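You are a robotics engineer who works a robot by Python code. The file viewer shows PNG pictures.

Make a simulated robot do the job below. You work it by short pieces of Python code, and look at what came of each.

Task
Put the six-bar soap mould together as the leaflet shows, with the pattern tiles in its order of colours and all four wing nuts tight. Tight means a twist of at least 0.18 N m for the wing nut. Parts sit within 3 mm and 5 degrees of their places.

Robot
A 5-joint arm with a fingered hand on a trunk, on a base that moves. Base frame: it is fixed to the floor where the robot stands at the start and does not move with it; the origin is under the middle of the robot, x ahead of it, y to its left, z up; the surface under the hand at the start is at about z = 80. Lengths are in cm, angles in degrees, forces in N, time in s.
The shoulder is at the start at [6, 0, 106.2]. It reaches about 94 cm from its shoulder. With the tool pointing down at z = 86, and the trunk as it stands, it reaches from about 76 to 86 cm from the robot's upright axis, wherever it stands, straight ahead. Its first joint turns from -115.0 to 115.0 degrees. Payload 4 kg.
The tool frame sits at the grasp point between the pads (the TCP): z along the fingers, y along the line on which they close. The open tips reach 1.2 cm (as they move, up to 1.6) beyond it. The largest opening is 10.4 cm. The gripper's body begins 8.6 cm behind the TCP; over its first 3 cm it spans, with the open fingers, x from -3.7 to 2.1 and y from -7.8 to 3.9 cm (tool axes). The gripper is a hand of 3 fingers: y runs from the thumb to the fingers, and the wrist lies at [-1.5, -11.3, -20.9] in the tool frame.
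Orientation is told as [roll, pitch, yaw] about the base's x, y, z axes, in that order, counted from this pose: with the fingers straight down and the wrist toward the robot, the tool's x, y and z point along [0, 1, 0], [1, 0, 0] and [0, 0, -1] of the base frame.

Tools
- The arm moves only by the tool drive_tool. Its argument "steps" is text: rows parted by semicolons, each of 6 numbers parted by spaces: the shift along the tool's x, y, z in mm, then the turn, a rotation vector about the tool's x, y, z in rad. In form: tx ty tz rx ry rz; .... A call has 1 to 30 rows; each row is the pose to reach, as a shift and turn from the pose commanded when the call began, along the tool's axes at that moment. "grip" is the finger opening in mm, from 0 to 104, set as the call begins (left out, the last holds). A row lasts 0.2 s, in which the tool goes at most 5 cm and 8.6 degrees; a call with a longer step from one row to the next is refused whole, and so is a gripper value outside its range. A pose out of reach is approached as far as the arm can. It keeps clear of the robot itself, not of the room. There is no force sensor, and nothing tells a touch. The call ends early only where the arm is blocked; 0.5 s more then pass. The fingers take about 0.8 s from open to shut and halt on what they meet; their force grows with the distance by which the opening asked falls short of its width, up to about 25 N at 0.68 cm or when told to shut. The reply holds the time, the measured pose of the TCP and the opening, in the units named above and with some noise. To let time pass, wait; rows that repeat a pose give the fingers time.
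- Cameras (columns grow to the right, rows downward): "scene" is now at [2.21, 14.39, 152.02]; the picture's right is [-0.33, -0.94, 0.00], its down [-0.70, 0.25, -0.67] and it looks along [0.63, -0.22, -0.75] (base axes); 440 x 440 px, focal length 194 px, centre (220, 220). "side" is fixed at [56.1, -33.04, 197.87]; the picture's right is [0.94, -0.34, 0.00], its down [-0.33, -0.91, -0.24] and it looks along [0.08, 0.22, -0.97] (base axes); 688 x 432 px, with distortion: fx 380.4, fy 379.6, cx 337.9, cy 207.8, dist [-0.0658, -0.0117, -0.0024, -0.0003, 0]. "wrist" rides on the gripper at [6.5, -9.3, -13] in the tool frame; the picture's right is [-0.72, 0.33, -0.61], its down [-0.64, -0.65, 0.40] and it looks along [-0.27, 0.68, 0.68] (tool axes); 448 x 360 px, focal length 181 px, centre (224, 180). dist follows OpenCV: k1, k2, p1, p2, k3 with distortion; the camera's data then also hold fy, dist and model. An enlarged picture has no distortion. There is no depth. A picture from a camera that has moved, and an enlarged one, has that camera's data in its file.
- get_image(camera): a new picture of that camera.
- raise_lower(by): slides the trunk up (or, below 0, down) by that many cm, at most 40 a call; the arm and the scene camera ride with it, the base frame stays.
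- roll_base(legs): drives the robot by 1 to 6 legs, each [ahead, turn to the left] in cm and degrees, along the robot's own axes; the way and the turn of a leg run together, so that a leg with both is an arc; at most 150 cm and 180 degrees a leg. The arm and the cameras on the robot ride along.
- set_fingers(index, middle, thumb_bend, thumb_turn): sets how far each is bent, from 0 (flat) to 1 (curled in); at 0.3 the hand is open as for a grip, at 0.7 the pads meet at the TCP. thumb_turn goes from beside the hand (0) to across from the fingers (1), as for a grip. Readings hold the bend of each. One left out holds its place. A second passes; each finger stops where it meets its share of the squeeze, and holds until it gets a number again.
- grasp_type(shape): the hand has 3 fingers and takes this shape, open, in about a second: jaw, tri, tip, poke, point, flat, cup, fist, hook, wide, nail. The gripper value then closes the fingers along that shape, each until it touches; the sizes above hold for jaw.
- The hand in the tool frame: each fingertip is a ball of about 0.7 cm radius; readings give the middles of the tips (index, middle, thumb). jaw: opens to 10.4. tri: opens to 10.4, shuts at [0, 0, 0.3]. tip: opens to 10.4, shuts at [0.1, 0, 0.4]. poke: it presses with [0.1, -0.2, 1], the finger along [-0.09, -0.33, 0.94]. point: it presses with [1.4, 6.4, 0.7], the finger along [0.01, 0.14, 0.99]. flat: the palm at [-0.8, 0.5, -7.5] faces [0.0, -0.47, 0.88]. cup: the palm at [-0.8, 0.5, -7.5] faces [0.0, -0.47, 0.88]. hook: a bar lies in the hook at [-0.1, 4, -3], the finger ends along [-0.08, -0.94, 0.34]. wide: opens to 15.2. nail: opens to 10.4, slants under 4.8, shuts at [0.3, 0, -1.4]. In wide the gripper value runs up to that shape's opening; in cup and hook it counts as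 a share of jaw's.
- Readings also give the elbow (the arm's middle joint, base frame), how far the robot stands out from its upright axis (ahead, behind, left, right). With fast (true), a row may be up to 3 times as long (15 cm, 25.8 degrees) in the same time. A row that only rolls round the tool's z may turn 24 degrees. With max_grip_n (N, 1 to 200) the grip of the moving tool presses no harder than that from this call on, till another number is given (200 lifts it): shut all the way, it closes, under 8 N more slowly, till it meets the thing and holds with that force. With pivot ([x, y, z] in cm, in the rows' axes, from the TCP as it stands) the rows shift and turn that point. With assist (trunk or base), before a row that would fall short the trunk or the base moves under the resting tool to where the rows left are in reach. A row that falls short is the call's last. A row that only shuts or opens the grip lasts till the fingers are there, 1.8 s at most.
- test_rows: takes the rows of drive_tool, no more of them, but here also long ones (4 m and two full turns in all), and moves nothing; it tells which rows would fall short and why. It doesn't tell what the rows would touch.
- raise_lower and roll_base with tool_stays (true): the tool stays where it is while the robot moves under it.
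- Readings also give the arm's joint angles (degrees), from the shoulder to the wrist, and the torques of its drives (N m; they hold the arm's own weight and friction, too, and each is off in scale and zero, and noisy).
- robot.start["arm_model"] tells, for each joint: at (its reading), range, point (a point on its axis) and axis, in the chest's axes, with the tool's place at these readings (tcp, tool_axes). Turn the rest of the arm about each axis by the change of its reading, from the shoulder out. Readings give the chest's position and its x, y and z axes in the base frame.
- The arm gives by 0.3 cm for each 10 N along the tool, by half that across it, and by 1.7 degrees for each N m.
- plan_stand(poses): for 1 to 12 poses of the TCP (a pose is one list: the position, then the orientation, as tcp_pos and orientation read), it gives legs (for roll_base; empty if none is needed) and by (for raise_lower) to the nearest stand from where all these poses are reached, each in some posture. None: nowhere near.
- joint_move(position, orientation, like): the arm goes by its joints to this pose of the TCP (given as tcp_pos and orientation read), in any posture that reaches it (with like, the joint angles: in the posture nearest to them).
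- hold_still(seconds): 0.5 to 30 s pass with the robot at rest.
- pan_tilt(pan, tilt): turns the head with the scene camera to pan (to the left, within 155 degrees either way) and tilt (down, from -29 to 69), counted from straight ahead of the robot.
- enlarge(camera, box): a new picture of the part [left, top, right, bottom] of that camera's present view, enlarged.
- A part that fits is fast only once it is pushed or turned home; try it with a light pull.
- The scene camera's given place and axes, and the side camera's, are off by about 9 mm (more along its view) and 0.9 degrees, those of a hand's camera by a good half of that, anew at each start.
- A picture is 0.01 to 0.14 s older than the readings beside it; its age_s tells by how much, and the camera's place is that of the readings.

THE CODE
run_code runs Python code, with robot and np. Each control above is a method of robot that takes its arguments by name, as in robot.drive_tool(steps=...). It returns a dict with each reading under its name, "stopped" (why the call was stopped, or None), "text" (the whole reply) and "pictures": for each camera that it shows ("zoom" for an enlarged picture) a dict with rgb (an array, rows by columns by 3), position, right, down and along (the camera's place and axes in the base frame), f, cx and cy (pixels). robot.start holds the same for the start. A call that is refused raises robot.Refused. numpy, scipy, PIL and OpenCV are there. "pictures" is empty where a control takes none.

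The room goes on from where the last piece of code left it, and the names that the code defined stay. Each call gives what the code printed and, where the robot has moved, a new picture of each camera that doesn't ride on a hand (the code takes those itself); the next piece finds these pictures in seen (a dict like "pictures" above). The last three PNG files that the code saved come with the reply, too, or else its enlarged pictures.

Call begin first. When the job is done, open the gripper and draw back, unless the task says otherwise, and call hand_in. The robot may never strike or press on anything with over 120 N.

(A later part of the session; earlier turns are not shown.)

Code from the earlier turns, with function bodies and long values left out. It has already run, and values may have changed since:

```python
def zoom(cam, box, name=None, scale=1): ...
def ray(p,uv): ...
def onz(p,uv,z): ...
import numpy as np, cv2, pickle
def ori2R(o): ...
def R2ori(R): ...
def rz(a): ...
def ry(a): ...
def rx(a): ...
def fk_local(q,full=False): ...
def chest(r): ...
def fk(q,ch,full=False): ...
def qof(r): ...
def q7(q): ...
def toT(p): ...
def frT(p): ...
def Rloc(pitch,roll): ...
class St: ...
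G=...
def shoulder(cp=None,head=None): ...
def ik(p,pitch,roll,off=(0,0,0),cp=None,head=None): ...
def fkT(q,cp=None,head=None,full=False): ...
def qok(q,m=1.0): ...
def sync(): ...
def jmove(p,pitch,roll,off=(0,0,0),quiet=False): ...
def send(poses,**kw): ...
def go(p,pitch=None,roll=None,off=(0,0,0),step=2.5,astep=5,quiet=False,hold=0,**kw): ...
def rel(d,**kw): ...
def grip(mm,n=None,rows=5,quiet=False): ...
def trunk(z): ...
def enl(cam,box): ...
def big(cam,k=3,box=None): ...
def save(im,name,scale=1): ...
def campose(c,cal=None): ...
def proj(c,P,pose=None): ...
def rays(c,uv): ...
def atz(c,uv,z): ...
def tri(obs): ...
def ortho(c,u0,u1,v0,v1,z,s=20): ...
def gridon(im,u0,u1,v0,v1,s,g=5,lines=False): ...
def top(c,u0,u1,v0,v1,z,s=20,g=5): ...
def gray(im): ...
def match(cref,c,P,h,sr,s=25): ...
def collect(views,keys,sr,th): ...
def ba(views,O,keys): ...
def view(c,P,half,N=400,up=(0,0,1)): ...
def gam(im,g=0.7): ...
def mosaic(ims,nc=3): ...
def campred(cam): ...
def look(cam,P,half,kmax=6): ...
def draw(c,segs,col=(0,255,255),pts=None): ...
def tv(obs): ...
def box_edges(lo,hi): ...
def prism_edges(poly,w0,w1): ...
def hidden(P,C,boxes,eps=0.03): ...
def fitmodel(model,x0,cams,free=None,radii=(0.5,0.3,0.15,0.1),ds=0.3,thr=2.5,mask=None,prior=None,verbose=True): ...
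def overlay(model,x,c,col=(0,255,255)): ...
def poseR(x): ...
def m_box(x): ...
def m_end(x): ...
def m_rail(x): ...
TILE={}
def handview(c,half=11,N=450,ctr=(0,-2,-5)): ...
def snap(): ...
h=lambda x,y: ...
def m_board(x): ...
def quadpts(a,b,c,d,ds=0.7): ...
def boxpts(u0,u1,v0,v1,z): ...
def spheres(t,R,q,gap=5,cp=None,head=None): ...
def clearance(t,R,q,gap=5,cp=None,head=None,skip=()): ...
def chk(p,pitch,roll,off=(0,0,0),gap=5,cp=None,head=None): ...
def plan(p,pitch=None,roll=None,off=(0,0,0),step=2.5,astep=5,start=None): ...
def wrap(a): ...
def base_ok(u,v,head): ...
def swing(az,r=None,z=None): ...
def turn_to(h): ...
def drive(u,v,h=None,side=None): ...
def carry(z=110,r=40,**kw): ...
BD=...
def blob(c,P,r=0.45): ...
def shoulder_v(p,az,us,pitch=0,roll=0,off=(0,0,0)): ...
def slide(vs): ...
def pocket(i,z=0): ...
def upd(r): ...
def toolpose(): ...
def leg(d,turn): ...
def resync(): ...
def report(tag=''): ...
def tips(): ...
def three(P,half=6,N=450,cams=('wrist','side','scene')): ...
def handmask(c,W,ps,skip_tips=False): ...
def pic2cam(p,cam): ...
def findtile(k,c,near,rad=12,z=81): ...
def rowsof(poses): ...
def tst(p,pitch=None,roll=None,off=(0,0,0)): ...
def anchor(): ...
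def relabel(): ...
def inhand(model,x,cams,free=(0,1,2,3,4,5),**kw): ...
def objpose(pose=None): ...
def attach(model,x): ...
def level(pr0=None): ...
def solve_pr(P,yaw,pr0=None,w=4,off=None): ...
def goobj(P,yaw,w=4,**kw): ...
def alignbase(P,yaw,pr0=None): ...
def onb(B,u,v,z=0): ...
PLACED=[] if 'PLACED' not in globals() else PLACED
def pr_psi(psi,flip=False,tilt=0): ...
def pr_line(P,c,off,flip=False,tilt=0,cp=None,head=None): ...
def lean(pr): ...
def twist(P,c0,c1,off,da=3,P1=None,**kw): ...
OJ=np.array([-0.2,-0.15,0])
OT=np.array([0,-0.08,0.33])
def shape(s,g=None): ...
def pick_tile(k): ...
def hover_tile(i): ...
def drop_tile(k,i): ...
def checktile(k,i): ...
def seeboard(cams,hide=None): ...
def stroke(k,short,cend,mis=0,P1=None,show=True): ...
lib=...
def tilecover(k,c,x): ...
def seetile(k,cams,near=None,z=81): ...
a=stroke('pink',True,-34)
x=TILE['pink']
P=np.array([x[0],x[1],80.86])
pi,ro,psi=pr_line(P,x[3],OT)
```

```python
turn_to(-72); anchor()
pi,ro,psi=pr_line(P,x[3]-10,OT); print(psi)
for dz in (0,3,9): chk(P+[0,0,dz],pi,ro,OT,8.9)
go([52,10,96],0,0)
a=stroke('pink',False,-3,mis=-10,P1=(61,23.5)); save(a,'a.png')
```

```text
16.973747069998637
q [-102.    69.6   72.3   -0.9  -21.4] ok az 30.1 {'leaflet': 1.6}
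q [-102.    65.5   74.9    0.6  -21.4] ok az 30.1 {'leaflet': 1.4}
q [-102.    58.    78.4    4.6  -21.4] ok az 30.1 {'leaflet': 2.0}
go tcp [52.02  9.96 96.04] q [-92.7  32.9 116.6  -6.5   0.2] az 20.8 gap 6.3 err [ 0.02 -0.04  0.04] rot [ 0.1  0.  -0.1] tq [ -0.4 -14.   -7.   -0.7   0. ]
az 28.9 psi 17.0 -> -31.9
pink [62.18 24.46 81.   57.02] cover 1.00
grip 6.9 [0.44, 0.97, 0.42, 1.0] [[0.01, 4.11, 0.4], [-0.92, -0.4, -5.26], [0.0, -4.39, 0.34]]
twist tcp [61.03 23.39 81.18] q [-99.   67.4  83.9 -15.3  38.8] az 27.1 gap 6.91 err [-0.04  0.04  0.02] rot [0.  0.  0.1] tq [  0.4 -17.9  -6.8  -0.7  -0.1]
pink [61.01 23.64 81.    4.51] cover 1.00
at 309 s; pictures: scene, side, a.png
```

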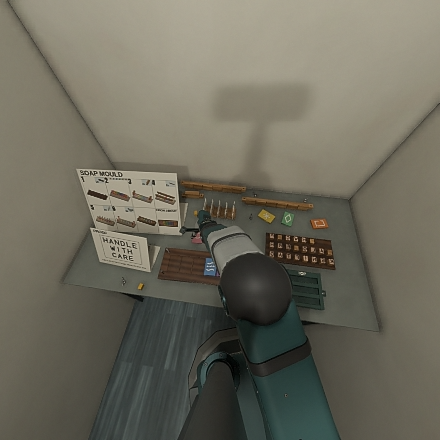

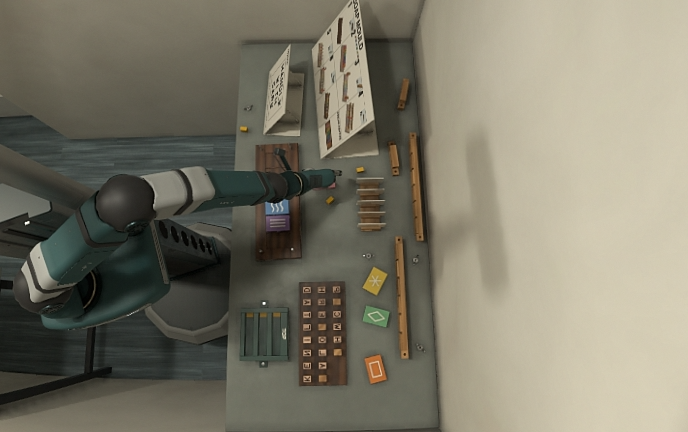

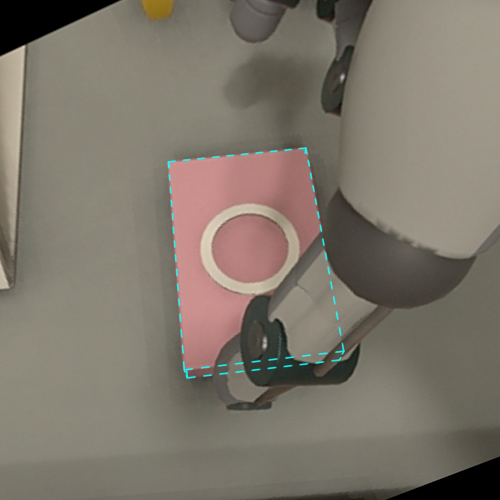

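```python
go([48,5,104],0,0); trunk(127); anchor(); 
drive(7.5,shoulder_v(TILE['pink'],4.5,7.5,off=OJ)+6,-90); anchor()
go([54,20,96],0,0)
a=pick_tile('pink')
go([52,20,95],0,0); alignbase(pocket(0),BD[3]); b=hover_tile(0)
save(mosaic([a,b],2),'a.png')
```

```text
go tcp [ 47.96   5.08 103.98] q [-89.   15.6 126.9   0.4   0.3] az 17.1 gap 8.58 err [-0.04  0.08 -0.02] rot [ 0.2 -0.  -0.1] tq [ 0.4 -9.8 -8.  -0.6 -0. ]
base [  7.5   24.14 127.01] head -90.1 shoulder [  7.49  18.14 127.01]
go tcp [54.02 19.91 95.98] q [-90.3  39.3 129.2 -25.8  -0.2] az 0.2 gap 8.58 err [ 0.02 -0.09 -0.02] rot [-0.1 -0.3 -0. ] tq [ -0.1 -13.1  -3.9  -0.6   0. ]
pink [61.03 23.52 81.    4.23] cover 1.00
misalign -0.1
go tcp [61.17 23.67 81.28] q [-94.3  67.5 102.4 -26.8  -0.1] az 4.2 gap 8.91 err [ 0.   -0.06  0.06] rot [-0.1  0.1 -0. ] tq [ -0.  -16.4  -3.8  -0.7  -0. ]
grip 6.88 [0.44, 0.44, 0.43, 0.99] [[0.61, 4.03, 0.43], [-1.09, 4.12, 0.4], [0.07, -4.29, 0.26]]
fit [61.07 23.49 83.41  4.85  0.08  0.    7.27  4.76  0.98] n 81 med 0.009
in hand [-0.15 -0.08  0.29]
go tcp [52.03 19.97 95.06] q [-90.4  39.9 132.2 -29.3  -0.2] az 0.3 gap 6.87 err [ 0.03 -0.03  0.06] rot [-0.1 -0.2  0. ] tq [  0.2 -12.3  -4.   -0.6  -0. ]
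level 0.0 -0.1 az 1.3
base [  7.33  34.64 126.92] head -90.0 shoulder [  7.33  28.64 126.92]
pitch,roll 0.0 -0.1 orientation error [0. 0. 0.]
go tcp [45.88 30.96 84.26] q [-91.2  60.1 132.5 -49.5   0.1] az 1.2 gap 6.88 err [-0.17  0.01  0.05] rot [ 0.1  0.1 -0.2] tq [  0.  -13.2  -0.8  -0.7  -0. ]
fit [45.82 30.81 83.97  0.44  0.08  0.12  7.27  4.76  0.98] n 87 med 0.023
in hand [-0.15 -0.06  0.29]
board shift [-0.09  0.15  0.2   0.06]
at 340 s; pictures: scene, side, a.png
```

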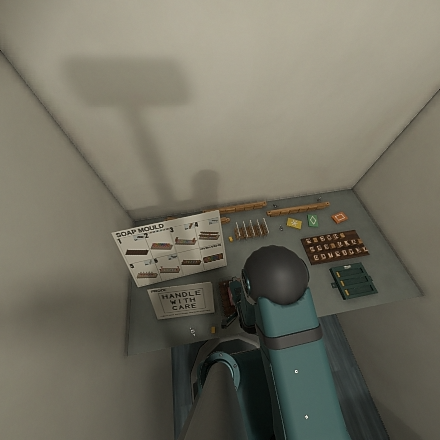

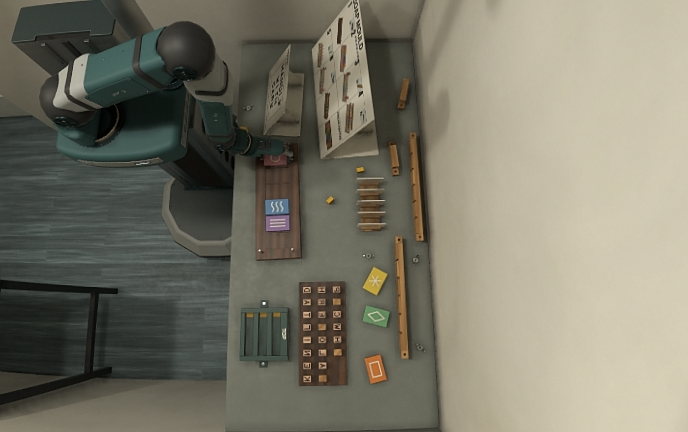

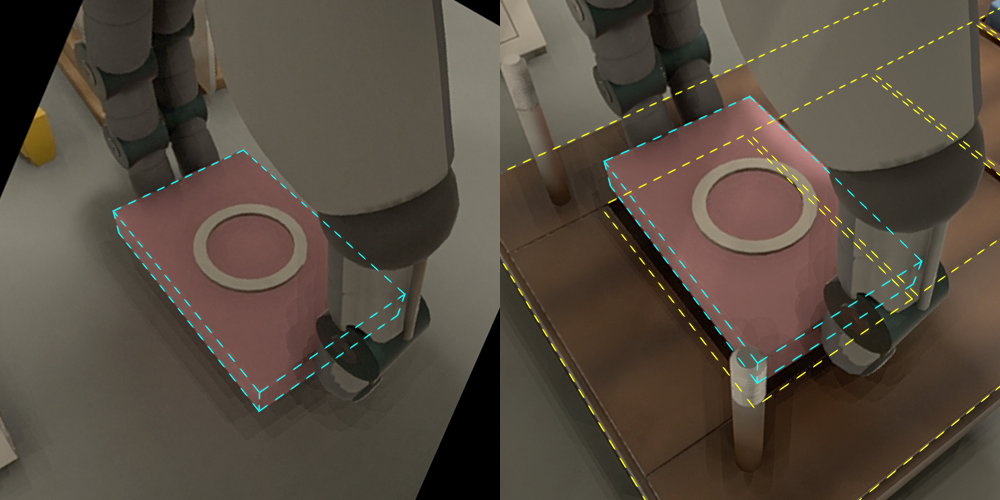

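```python
lib = r'''
def seeboard(cams,hide=None):
    def mk(c,W,ps):
        ok=handmask(c,W,ps)
        for m,x in (hide or []):
            _,B,R,t=m(x); B=[(np.array(lo)-.25,np.array(hi)+.25) for lo,hi in B]
            ok&=~hidden((W-t)@R,R.T@(ps[0]-t),B)
        return ok
    return fitmodel(m_board,BD,cams,free=[0,1,3],radii=(0.25,0.12,0.08),thr=1.3,mask=mk,verbose=False,prior=[.3,.3,.03,.1]+[1]*9)
def hover_tile(i,move=True):
    if move: goobj(pocket(i,6.5),BD[3],quiet=True); relabel(); goobj(pocket(i,1.9),BD[3])
    W=big('wrist',2.5,(0,60,330,360)); S=look('side',pocket(i),7)
    y0=objpose(); ys=fitmodel(m_box,y0,[S],free=[0,1,3],thr=1.5,radii=(0.25,0.15,0.1),mask=handmask)
    y=inhand(m_box,y0,[W],free=[0,1,3],thr=1.2,radii=(0.25,0.15,0.1))
    G.B=seeboard([W],[(m_box,y)]+[(m_box,TILE[k]) for k in PLACED]); print('board shift',G.B[:4]-BD[:4]); relabel()
    print('tile to pocket: side',np.round(ys[[0,1,3]]-[*pocket(i)[:2],BD[3]],2),'wrist',np.round(y[[0,1,3]]-[*onb(G.B,0,(2.5-i)*5.3)[:2],G.B[3]],2))
    return np.hstack([gam(overlay(m_board,B,overlay(m_box,yy,view(c,pocket(i,1),6,600)),(255,255,0))['rgb']) for c,B,yy in((W,G.B,y),(S,BD,ys))])
'''
open('lib19.py','w').write(lib); exec(lib)
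save(hover_tile(0,False),'a.png')
```

```text
fit [45.82 30.81 83.97  0.8   0.08  0.12  7.27  4.76  0.98] n 66 med 0.007
fit [45.81 30.81 83.97  0.55  0.08  0.12  7.27  4.76  0.98] n 87 med 0.018
in hand [-0.16 -0.07  0.29]
board shift [-0.07  0.14  0.    0.03]
tile to pocket: side [-0.15  0.01 -1.09] wrist [-0.09 -0.14 -1.36]
at 340 s; pictures: a.png
```

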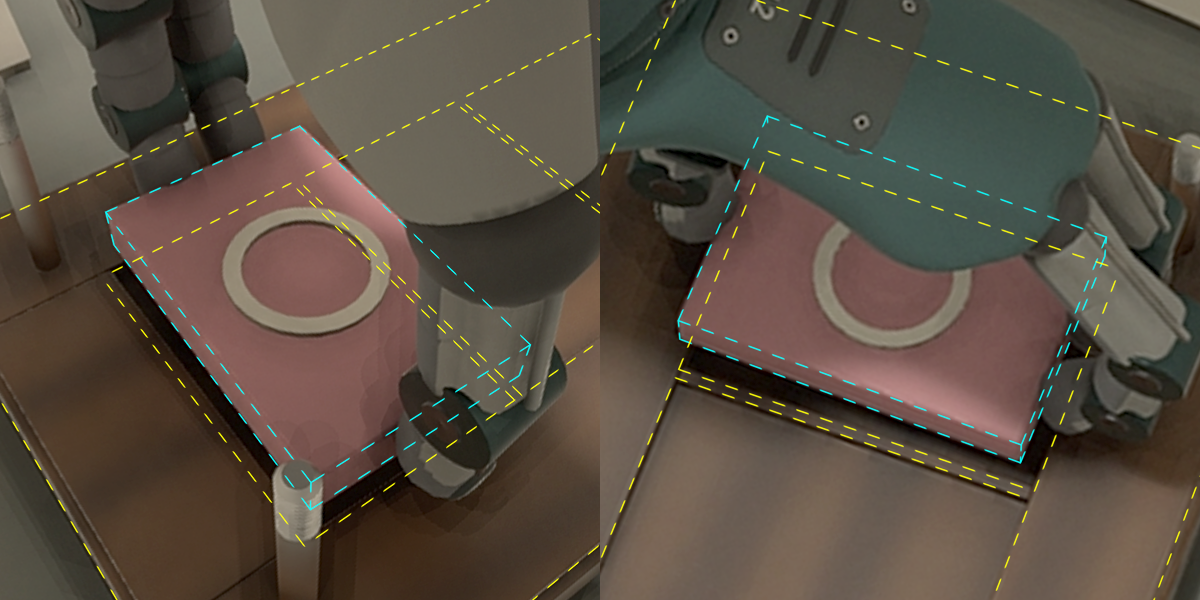

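```python
lib = r'''
def m_board(x):
    W,L,pl,pw,pt,ru,rv=x[6:13]; E=[]
    for s in(-1,1):
        for e in(-1,1): E.append((np.array([s*pl/2,e*16,0]),np.array([s*pl/2,e*18.6,0])))
        for i in range(6):
            y=(2.5-i)*pt
            E+=[(np.array([s*pl/2,y-pw/2,0]),np.array([s*pl/2,y+pw/2,0])),(np.array([-pl/2,y+s*pw/2,0]),np.array([pl/2,y+s*pw/2,0]))]
    return E,[],poseR(x),x[:3]
def drop_tile(k,i):
    B=(G.B+BD)/2; P=onb(B,0,(2.5-i)*5.3)
    goobj(P+[0,0,1.4],B[3],step=0.5,quiet=True); relabel(); goobj(P+[0,0,1.06],B[3],step=0.2); print(objpose()[:6],P)
    grip(84,quiet=True); rel([0,0,7],step=1.2,quiet=True)
    TILE[k]=np.array([*pocket(i,0.8),BD[3],0,0,7.27,4.76,0.8]); PLACED.append(k)
'''
open('lib20.py','w').write(lib); exec(lib)
G.B=BD.copy()
drop_tile('pink',0)
go([48,17,95],0,0)
save(checktile('pink',0),'a.png')
```

```text
pitch,roll 0.0 -1.3 orientation error [-0.72 -0.01 -0.03]
go tcp [46.01 31.02 83.35] q [-91.4  61.9 131.3 -50.4  -1.3] az 1.4 gap 6.88 err [-0.03  0.06 -0.02] rot [ 0.  -0.2 -0. ] tq [  0.1 -12.8   0.2  -0.6  -0. ]
[45.95 30.86 83.06  1.85 -0.22 -0.72] [45.97 30.8  82.02]
go tcp [48.01 17.04 95.06] q [-72.   38.9 136.4 -32.3   0.3] az -18.0 gap 8.39 err [0.01 0.04 0.06] rot [ 0.2 -0.  -0.3] tq [  0.2 -12.   -3.1  -0.7  -0.1]
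pink off [-0.06 -0.01  0.87] angles [ 0.35 -0.7   0.29]
at 347 s; pictures: scene, side, a.png
```

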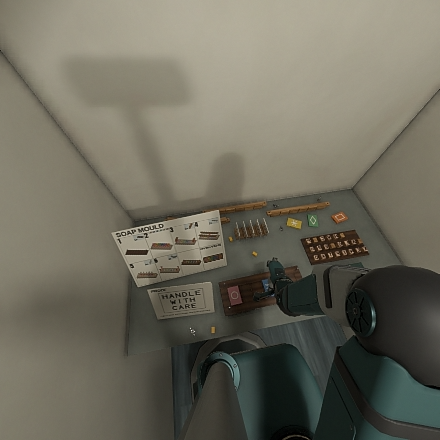

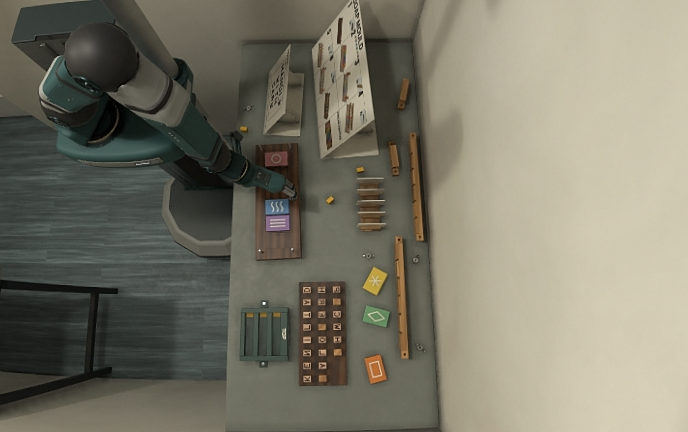

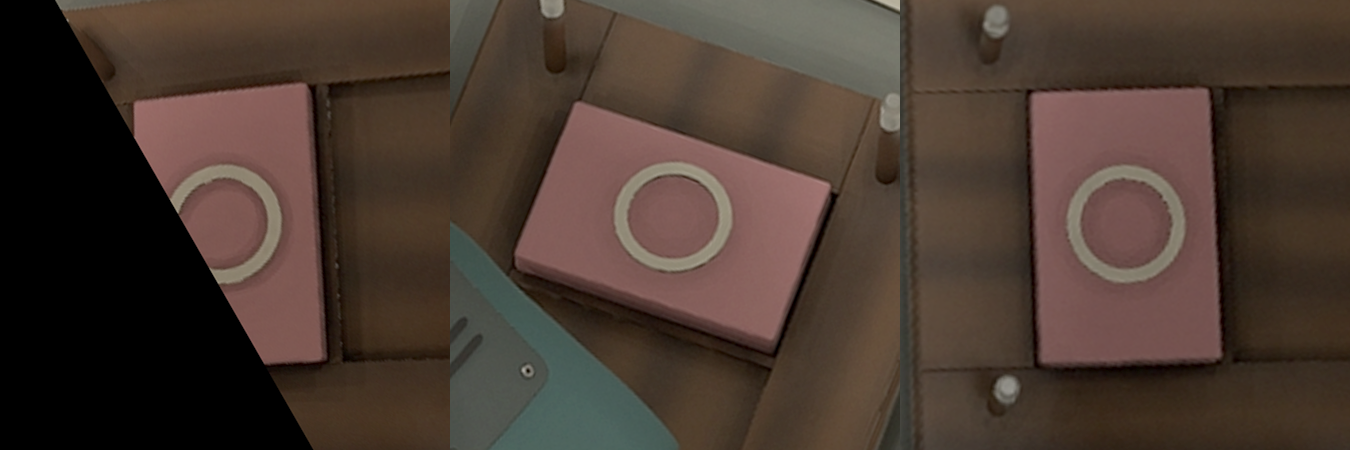

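```python
src=open('lib15.py').read(); a0=src.index('def pick_tile'); a1=src.index('def hover_tile'); exec(src[a0:a1].replace("shape('jaw',88)","shape('jaw',85)"))
x=TILE['green']; slide(shoulder_v(x,x[3],shoulder()[0],off=OJ)); anchor()
chk([x[0],x[1],81.2],0,0,OJ,8.5)
go([66,-16,96],0,0)
a=pick_tile('green'); rel([0,0,8])
go([55,-10,96],0,0); alignbase(pocket(2),BD[3]); b=hover_tile(2)
save(b,'b.png'); save(a,'a.png')
```

```text
base [  7.48   5.55 126.97] head -90.0 shoulder [  7.47  -0.45 126.97]
q [-73.8  84.3  55.2   3.6   0. ] ok az -16.2 {'type': 3.0}
go tcp [ 66.09 -15.86  96.02] q [-73.9  50.  100.1  -7.    0.4] az -16.1 gap 8.39 err [0.09 0.14 0.02] rot [ 0.3  0.  -0.1] tq [  0.  -16.9  -6.7  -0.7   0. ]
green [ 76.27 -18.95  81.   -15.75] cover 1.00
misalign 0.4
go tcp [ 76.35 -18.91  81.22] q [-73.9  84.   55.6   3.3   0. ] az -16.1 gap 8.44 err [-0.12 -0.11 -0.  ] rot [-0.  -0.1  0. ] tq [  0.1 -20.1  -8.3  -0.7  -0. ]
grip 6.85 [0.44, 0.43, 0.44, 0.99] [[0.55, 4.14, 0.39], [-1.12, 4.21, 0.41], [0.06, -4.19, 0.34]]
fit [ 76.22 -18.89  83.53 -15.6   -0.1    0.07   7.27   4.76   0.98] n 88 med 0.007
in hand [-0.14 -0.07  0.19]
go tcp [ 76.34 -18.91  91.76] q [-73.9  68.4  68.4   6.1   0. ] az -16.1 gap 6.84 err [-0.13 -0.11  0.04] rot [-0.  -0.1  0. ] tq [  0.1 -19.4  -8.7  -0.6  -0. ]
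go tcp [ 54.92 -10.15  96.  ] q [-76.8  40.3 125.5 -22.7   0.1] az -13.2 gap 6.81 err [-0.08 -0.15 -0.  ] rot [ 0.1  0.1 -0.1] tq [ -0.1 -13.1  -4.9  -0.7   0. ]
level -0.0 -0.0 az 1.4
base [  7.62  23.85 126.91] head -90.0 shoulder [  7.61  17.85 126.91]
pitch,roll -0.0 0.2 orientation error [0.13 0.   0.01]
go tcp [46.34 20.42 83.98] q [-91.4  60.6 131.6 -49.2   0. ] az 1.4 gap 6.82 err [-0.04  0.06 -0.13] rot [-0.1  0.   0. ] tq [  0.  -13.8  -0.2  -0.8   0. ]
fit [46.31 20.22 83.79  1.97  0.02  0.    7.27  4.76  0.98] n 67 med 0.020
fit [46.26 20.27 83.79  1.7   0.02  0.    7.27  4.76  0.98] n 87 med 0.015
in hand [-0.14 -0.08  0.19]
board shift [ 0.08 -0.04  0.   -0.09]
tile to pocket: side [-0.01  0.01  0.08] wrist [-0.14  0.1  -0.1 ]
at 369 s; pictures: scene, side, b.png, a.png
```

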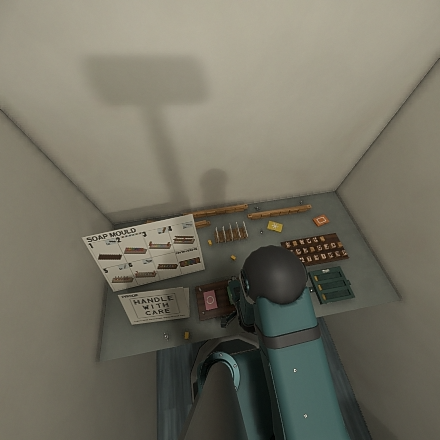

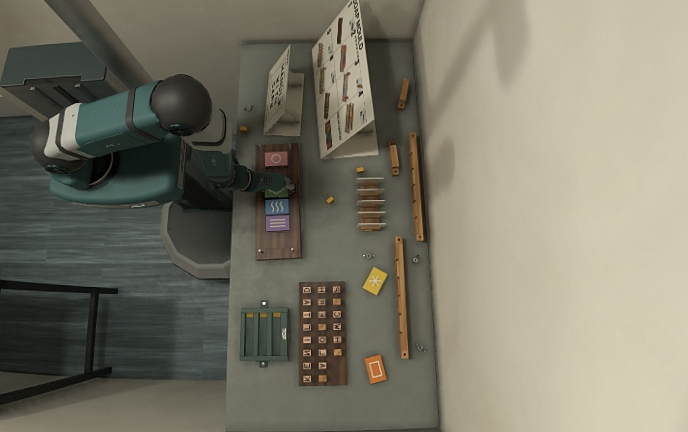

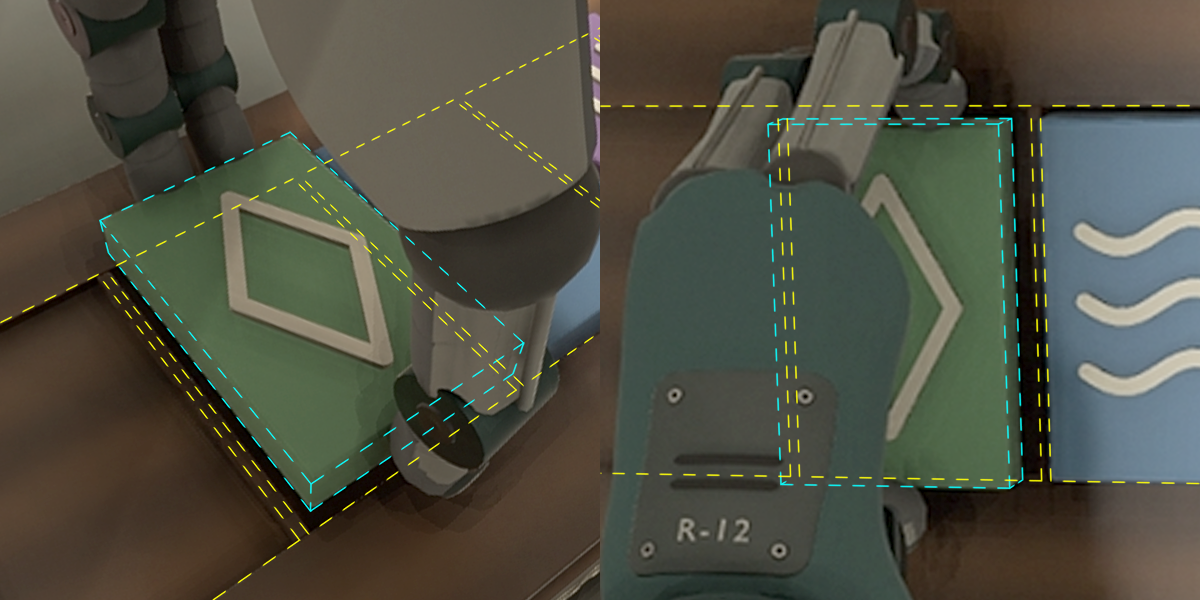

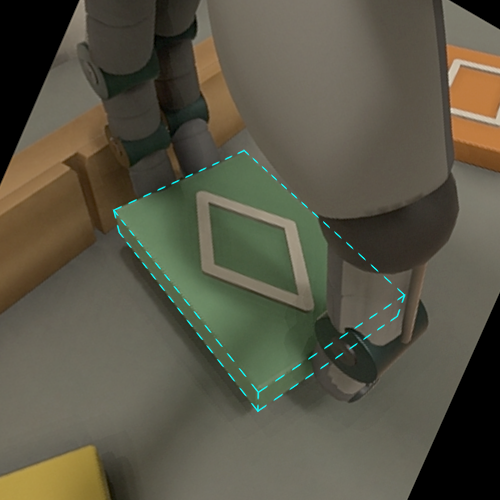

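```python
lib = r'''
def hover_tile(i,move=True):
    if move: goobj(pocket(i,6.5),BD[3],quiet=True); relabel(); goobj(pocket(i,1.6),BD[3])
    W=big('wrist',2.5,(0,60,330,360)); S=look('side',pocket(i),7)
    y0=objpose(); ys=fitmodel(m_box,y0,[S],free=[0,1,3],thr=1.5,radii=(0.25,0.15,0.1),mask=handmask)
    y=fitmodel(m_box,y0,[W],free=[0,1,3],thr=1.2,radii=(0.25,0.15,0.1),mask=handmask)
    B=seeboard([W],[(m_box,y)]+[(m_box,TILE[k]) for k in PLACED]); relabel()
    ds=ys[[0,1,3]]-[*pocket(i)[:2],BD[3]]; dw=y[[0,1,3]]-[*onb(B,0,(2.5-i)*5.3)[:2],B[3]]
    print('tile to pocket: side',np.round(ds,2),'wrist',np.round(dw,2))
    d=ds*[.75,.75,.5]+dw*[.25,.25,.5]; z=y.copy(); z[[0,1,3]]=np.array([*pocket(i)[:2],BD[3]])+d; attach(m_box,z); G.B=BD.copy()
    return np.hstack([gam(overlay(m_board,B,overlay(m_box,yy,view(c,pocket(i,1),6,500)),(255,255,0))['rgb']) for c,B,yy in((W,B,y),(S,BD,ys))])
'''
open('lib21.py','w').write(lib); exec(lib)
hover_tile(2,False); drop_tile('green',2)
go([50,6,95],0,0)
save(checktile('green',2),'a.png')
slide(-18); anchor()
x=TILE['yellow']; P=np.array([x[0],x[1],80.86])
for c in (x[3]-90,x[3]-80,x[3]-12): 
    pi,ro,psi=pr_line(P,c,OT); print(c,psi); chk(P,pi,ro,OT,8.9)
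```

```text
fit [46.31 20.22 83.79  1.95  0.02  0.    7.27  4.76  0.98] n 67 med 0.021
fit [46.26 20.27 83.79  1.72  0.02  0.    7.27  4.76  0.98] n 88 med 0.016
tile to pocket: side [-0.01  0.01  0.07] wrist [-0.14  0.11 -0.08]
pitch,roll -0.0 0.2 orientation error [0.15 0.   0.01]
go tcp [46.49 20.35 83.31] q [-91.3  61.9 130.6 -49.6  -0.1] az 1.3 gap 6.78 err [ 0.11 -0.03  0.04] rot [-0.2 -0.1 -0.1] tq [ -0.1 -12.6  -0.6  -0.5  -0. ]
[46.43 20.18 83.12  1.84 -0.08 -0.08] [46.32 20.21 82.02]
go tcp [50.08  5.95 95.04] q [-72.3  39.7 132.7 -29.2  -0.2] az -17.7 gap 8.36 err [ 0.08 -0.05  0.04] rot [-0.   0.2 -0.1] tq [  0.2 -12.9  -3.5  -0.7  -0. ]
green off [ 0.03 -0.03  0.81] angles [-0.32 -0.36 -0.58]
base [  7.37 -11.31 126.9 ] head -90.0 shoulder [  7.37 -17.31 126.9 ]
-30.055412371096487 -34.18957313668827
q [-94.1  81.3  72.1 -20.1  44.7] ok az 4.1 {'type': 2.8}
-20.055412371096487 -24.580971804053775
q [-94.5  80.7  68.1 -10.3  31.4] ok az 4.5 {'type': 2.8}
47.94458762890351 39.03574829288411
q [-98.9  80.9  72.4 -24.  -52.1] ok az 8.9 {'type': 2.5, 'table': 5.4}
at 379 s; pictures: scene, side, a.png
```

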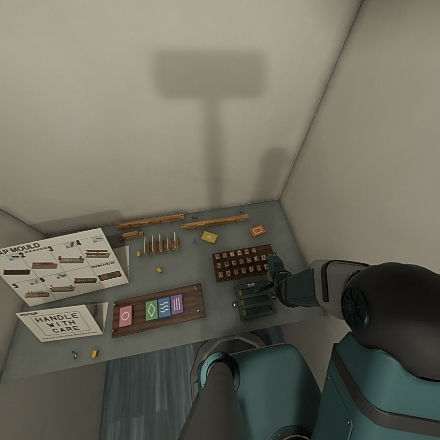

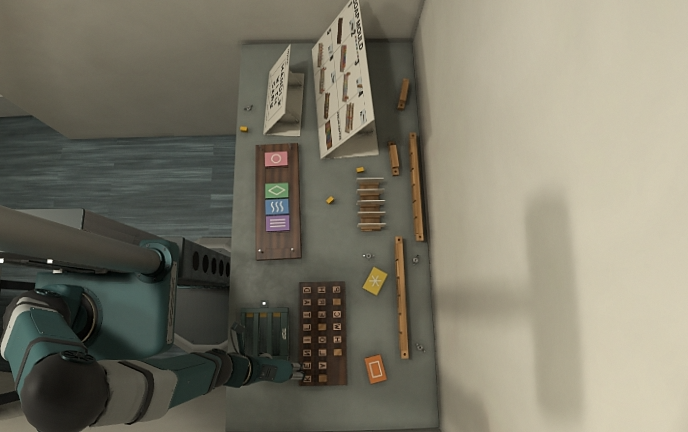

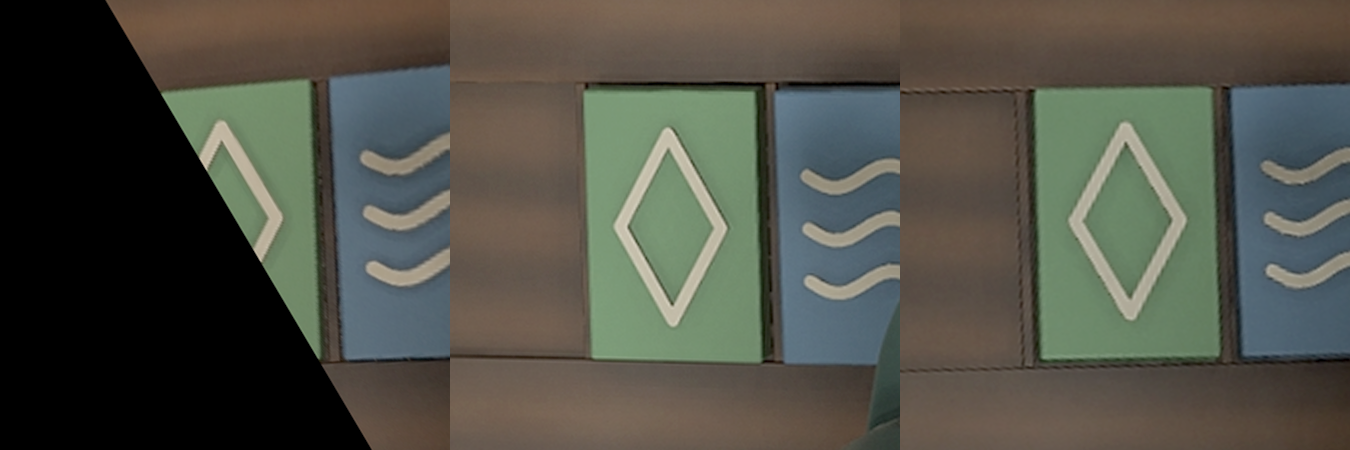

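```python
go([66,-15,97],0,0)
a=stroke('yellow',False,6-18,mis=-18,P1=(75.3,-9.3)); save(a,'a.png')
```

```text
go tcp [ 65.9  -14.88  96.89] q [-91.   46.8 105.3  -9.    0.2] az 1.0 gap 8.36 err [-0.1   0.12 -0.11] rot [0.1 0.1 0.1] tq [ -0.2 -16.1  -6.9  -0.6  -0. ]
az 6.0 psi 33.5 -> -18.0
yellow [76.31 -8.51 81.   60.04] cover 1.00
grip 7.11 [0.42, 0.97, 0.43, 0.99] [[-0.02, 4.29, 0.36], [-0.93, -0.37, -5.37], [0.11, -4.49, 0.28]]
twist tcp [75.41 -9.35 81.25] q [-94.5  79.2  69.4  -7.6  20.8] az 4.5 gap 7.15 err [0.05 0.04 0.07] rot [ 0.1 -0.2  0. ] tq [  0.1 -18.9  -7.5  -0.6  -0.1]
yellow [75.35 -9.25 81.    1.27] cover 1.00
at 401 s; pictures: scene, side, a.png
```

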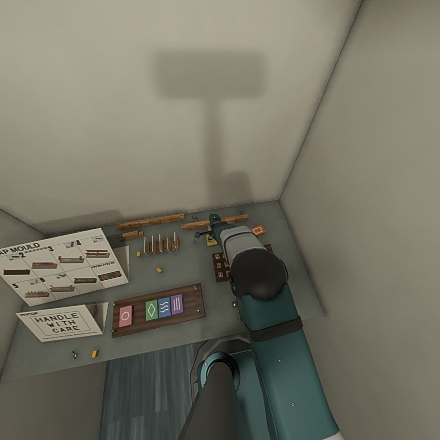

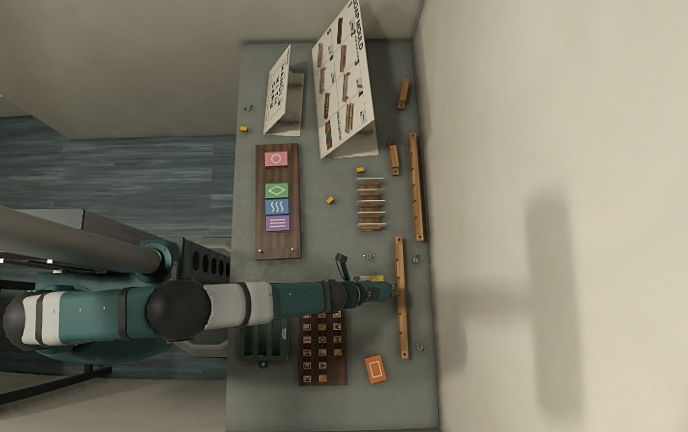

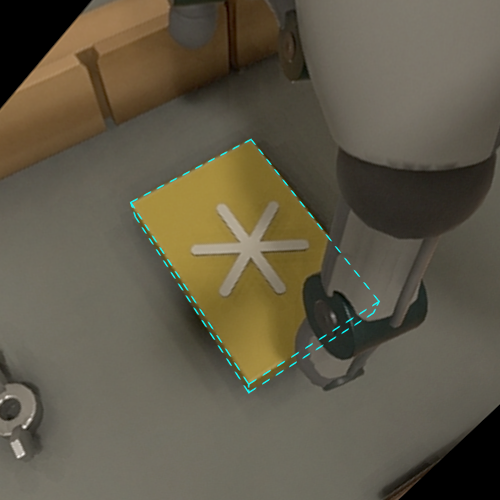

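```python
go([72,-25,94],0,0)
x=TILE['orange']; az=ik(x[:3],0,0,OT)[3]; print(az)
a=stroke('orange',True,az+32,mis=-17,P1=(75,-33.5))
x=TILE['orange']; az=ik(x[:3],0,0,OT)[3]; rel_=(x[3]-az+90)%180-90; print('rel',rel_)
mis=max(0,-31-rel_); assert mis<17
b=stroke('orange',False,az+mis+1,mis=mis)
save(mosaic([a,b],2),'a.png')
```

```text
go tcp [ 72.14 -24.93  94.13] q [-82.   57.2  88.5  -3.    0.4] az -8.0 gap 8.62 err [0.14 0.07 0.13] rot [ 0.2 -0.3 -0.1] tq [  0.4 -17.6  -7.2  -0.7  -0.1]
-15.149463168302264
az -15.1 psi 10.3 -> 32.0
orange [ 75.49 -34.09  80.99 102.82] cover 1.00
grip 4.75 [0.51, 0.94, 0.52, 1.0] [[-0.03, 3.13, 0.35], [-0.83, -0.41, -4.85], [-0.04, -3.06, 0.36]]
twist tcp [ 74.85 -33.2   81.23] q [-77.6  80.   68.8 -12.7 -38. ] az -12.4 gap 4.48 err [-0.19  0.15  0.07] rot [-0.1 -0.2  0.2] tq [  0.4 -18.1  -6.2  -0.4  -0.1]
orange [ 74.97 -33.5   81.   120.56] cover 1.00
rel -44.66752709511812
az -14.8 psi -29.3 -> 14.7
orange [ 75.07 -33.56  81.   120.62] cover 0.79
Traceback (most recent call last):
  File "code48", line 6, in <module>
    b=stroke('orange',False,az+mis+1,mis=mis)
AssertionError: tile not where expected
at 425 s; pictures: scene, side, 559_zoom.png, 566_zoom.png, 571_zoom.png
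```

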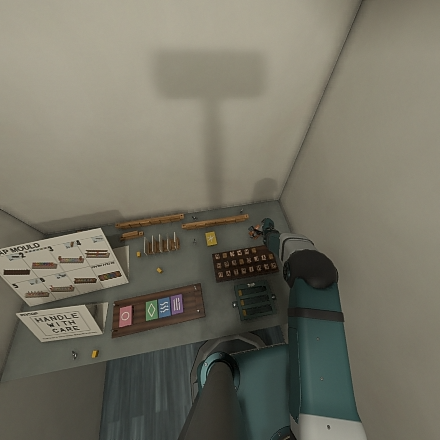

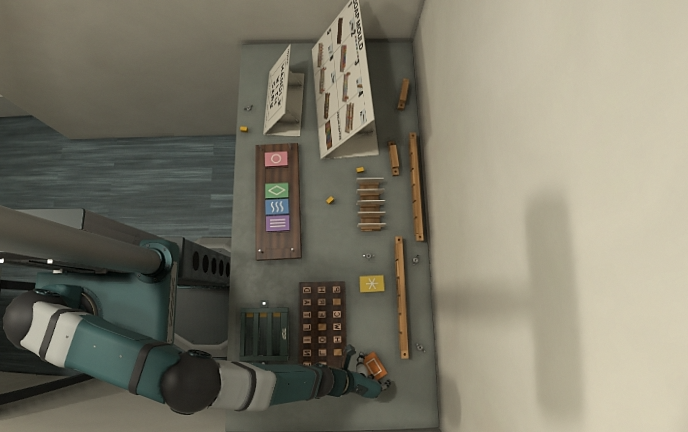

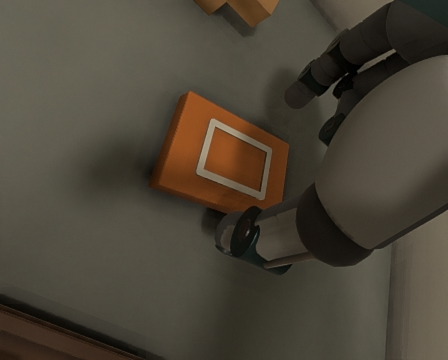

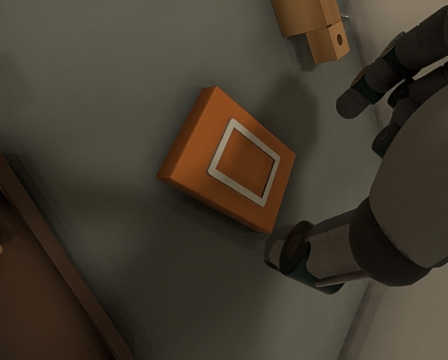

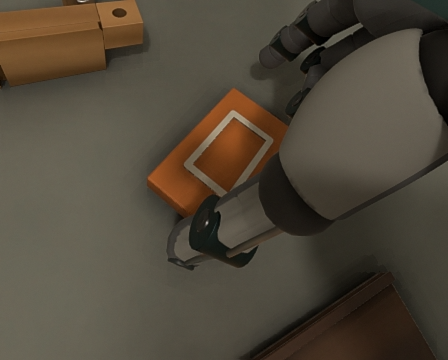

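```python
exec(open('lib18.py').read().replace('cv_>0.8','cv_>0.65'))
b=stroke('orange',False,az+mis+1,mis=mis)
a=pick_tile('orange'); rel([0,0,8])
go([55,-20,96],0,0); alignbase(pocket(5),BD[3]); c=hover_tile(5)
save(np.hstack([b,a]),'a.png'); save(c,'b.png')
```

```text
az -14.8 psi -29.3 -> 14.7
orange [ 74.97 -33.47  81.   120.59] cover 0.79
grip 6.79 [0.44, 0.97, 0.42, 1.0] [[0.06, 3.98, 0.37], [-0.93, -0.4, -5.4], [0.01, -4.66, 0.29]]
twist tcp [ 75.03 -33.29  81.24] q [-76.4  80.8  63.5  -2.7 -16.9] az -13.6 gap 7.11 err [-0.02  0.13  0.06] rot [ 0.2 -0.2 -0.1] tq [ -0.  -19.   -7.8  -0.5   0. ]
orange [ 74.79 -33.6   81.   168.58] cover 1.00
orange [ 74.79 -33.6   81.   168.72] cover 1.00
misalign 3.4
go tcp [ 75.01 -33.43  81.24] q [-75.4  81.1  62.6  -0.7   0.2] az -14.6 gap 8.56 err [0.03 0.01 0.02] rot [ 0.1 -0.  -0.1] tq [  0.1 -19.4  -7.1  -0.6  -0.1]
grip 6.8 [0.45, 0.44, 0.43, 0.99] [[0.52, 3.85, 0.41], [-1.15, 4.14, 0.41], [-0.01, -4.4, 0.29]]
fit [ 74.74 -33.59  83.53 -11.54   0.01   0.     7.27   4.76   0.98] n 86 med 0.006
in hand [-0.23 -0.18  0.19]
go tcp [ 75.02 -33.55  91.72] q [-75.3  65.8  74.3   2.8   0.1] az -14.7 gap 6.77 err [ 0.03 -0.11 -0.  ] rot [ 0.  -0.1 -0.1] tq [  0.1 -19.   -8.5  -0.6  -0. ]
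go tcp [ 54.92 -20.    95.9 ] q [-85.   39.9 127.3 -24.3   0. ] az -5.0 gap 6.76 err [-0.08 -0.   -0.1 ] rot [-0.  -0.1  0.1] tq [ -0.1 -12.8  -4.8  -0.6   0. ]
level -0.0 0.2 az -1.2
base [  7.35   9.87 126.87] head -90.0 shoulder [  7.35   3.87 126.87]
pitch,roll -0.0 0.1 orientation error [-0.04  0.   -0.  ]
go tcp [47.04  4.63 83.87] q [-88.9  60.6 130.5 -48.1   0.2] az -1.1 gap 6.76 err [0.02 0.09 0.06] rot [0. 0. 0.] tq [ -0.  -14.   -0.2  -0.7  -0. ]
fit [46.92  4.41 83.68  1.51  0.03  0.    7.27  4.76  0.98] n 37 med 0.005
fit [46.88  4.44 83.68  1.37  0.03  0.    7.27  4.76  0.98] n 80 med 0.006
tile to pocket: side [ 0.08  0.09 -0.38] wrist [-0.06  0.12 -0.54]
at 458 s; pictures: scene, side, a.png, b.png
```

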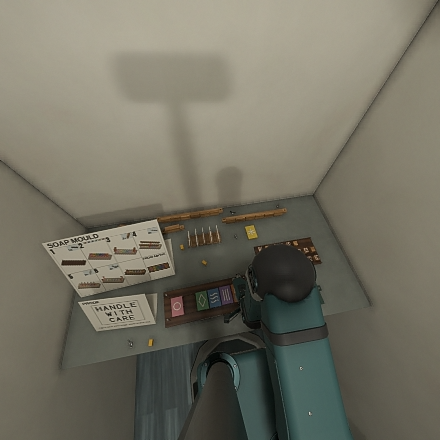

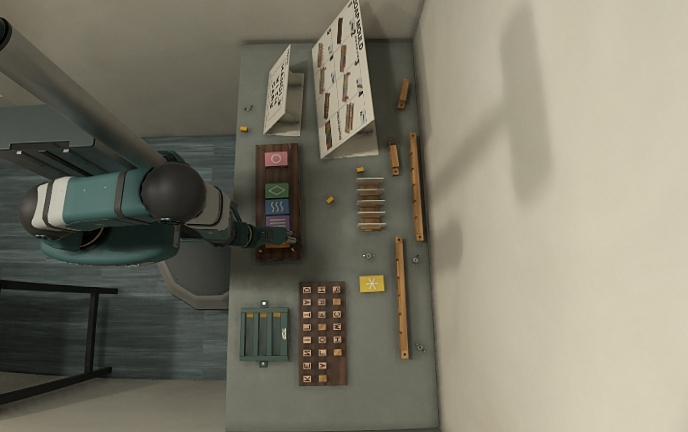

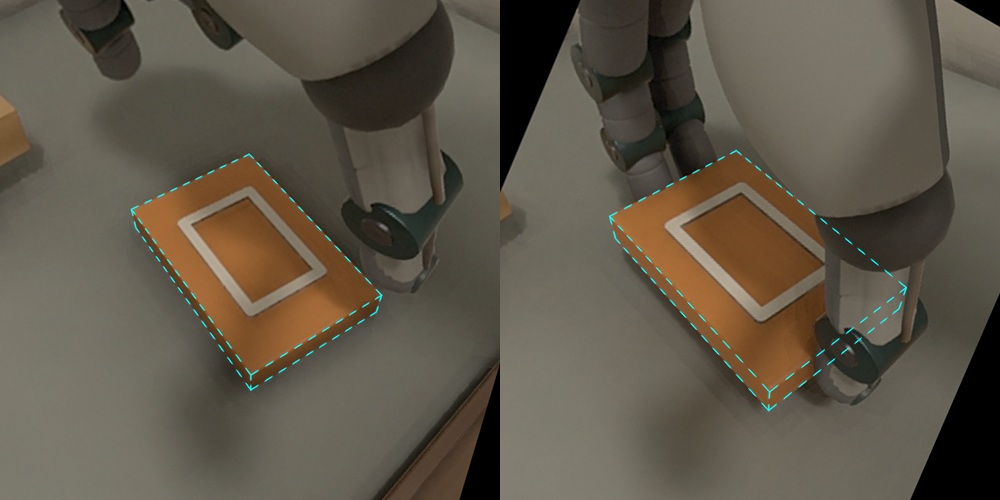

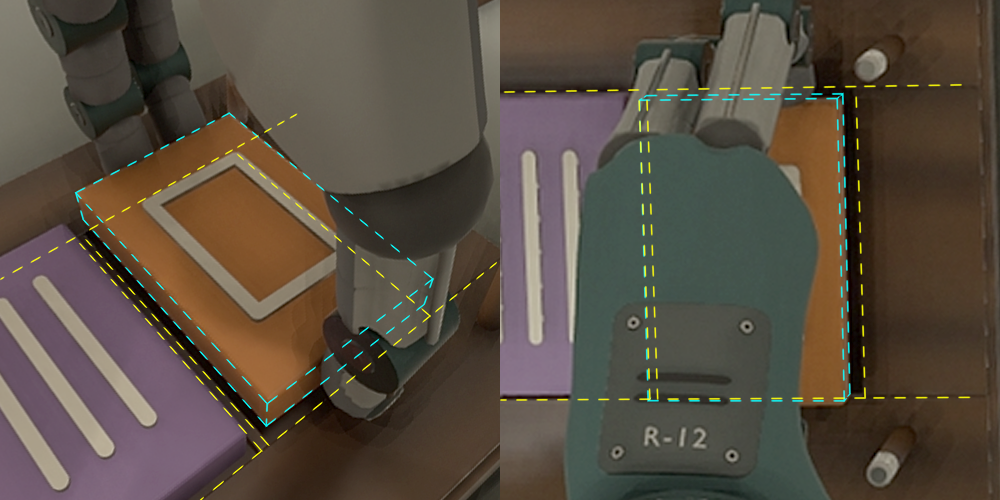

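```python
z=objpose(); z[0]-=0.08; attach(m_box,z)
drop_tile('orange',5)
go([50,-8,95],0,0)
save(checktile('orange',5),'a.png')
x=TILE['yellow']; slide(shoulder_v(x,x[3],shoulder()[0],off=OJ)); anchor()
go([66,-9,96],0,0)
a=pick_tile('yellow'); rel([0,0,8])
go([52,-10,96],0,0); alignbase(pocket(1),BD[3]); b=hover_tile(1)
save(b,'b.png')
```

```text
pitch,roll -0.0 -0.4 orientation error [-0.34  0.01 -0.01]
go tcp [47.15  4.51 83.36] q [-88.8  61.5 129.7 -48.1  -0.6] az -1.2 gap 6.75 err [ 0.07 -0.03  0.09] rot [-0.1  0.1  0.1] tq [  0.1 -13.2  -1.   -0.7  -0. ]
[46.92  4.29 83.17  1.97  0.15 -0.48] [46.84  4.32 82.02]
go tcp [50.08 -8.04 95.11] q [-72.5  39.6 132.8 -29.3  -0.1] az -17.5 gap 8.45 err [ 0.08 -0.04  0.11] rot [-0.   0.1  0. ] tq [  0.4 -12.8  -3.8  -0.6  -0. ]
orange off [ 0.08 -0.06  0.86] angles [ 0.01 -0.   -0.76]
base [  7.31  -6.19 126.99] head -90.1 shoulder [  7.3  -12.19 126.99]
go tcp [65.91 -9.12 95.79] q [-91.5  48.4 104.4  -9.3  -0.3] az 1.4 gap 8.45 err [-0.09 -0.12 -0.21] rot [-0.2  0.5  0.1] tq [  0.  -15.6  -6.9  -0.7   0. ]
yellow [75.39 -9.34 81.    1.4 ] cover 1.00
misalign 0.2
go tcp [75.53 -9.18 81.3 ] q [-91.2  79.1  67.   -2.8  -0.4] az 1.1 gap 8.45 err [-0.   -0.05  0.08] rot [-0.3  0.3  0.2] tq [  0.1 -19.   -7.8  -0.6  -0. ]
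grip 6.72 [0.44, 0.44, 0.44, 0.99] [[0.55, 4.1, 0.46], [-1.07, 4.0, 0.4], [-0.02, -4.31, 0.34]]
fit [75.51 -9.34 83.52  1.29 -0.08 -0.    7.27  4.76  0.98] n 85 med 0.006
in hand [-0.17 -0.09  0.24]
go tcp [75.65 -9.15 91.85] q [-91.2  64.   78.    1.   -0.2] az 1.1 gap 6.72 err [ 0.12 -0.02  0.13] rot [-0.1  0.   0.1] tq [ -0.2 -19.1  -8.4  -0.6  -0. ]
go tcp [51.96 -9.99 95.97] q [-90.7  38.1 132.8 -27.9  -0.2] az 0.6 gap 6.72 err [-0.04  0.01 -0.03] rot [-0.1 -0.   0. ] tq [  0.3 -12.4  -4.2  -0.7  -0.1]
level 0.3 -0.4 az 1.7
base [  7.51  29.13 126.88] head -90.1 shoulder [  7.5   23.13 126.88]
pitch,roll 0.3 -0.6 orientation error [-0.09 -0.   -0.  ]
go tcp [46.12 25.68 83.78] q [-91.5  60.8 131.7 -49.3  -0.8] az 1.4 gap 6.71 err [-0.12 -0.   -0.08] rot [-0.1 -0.1  0. ] tq [  0.1 -13.2  -0.7  -0.7  -0. ]
fit [46.08 25.53 83.54  2.04 -0.1  -0.22  7.27  4.76  0.98] n 68 med 0.014
fit [46.01 25.49 83.54  1.55 -0.1  -0.22  7.27  4.76  0.98] n 85 med 0.007
tile to pocket: side [-0.07  0.02  0.16] wrist [-0.13 -0.02 -0.34]
at 486 s; pictures: scene, side, a.png, b.png
```

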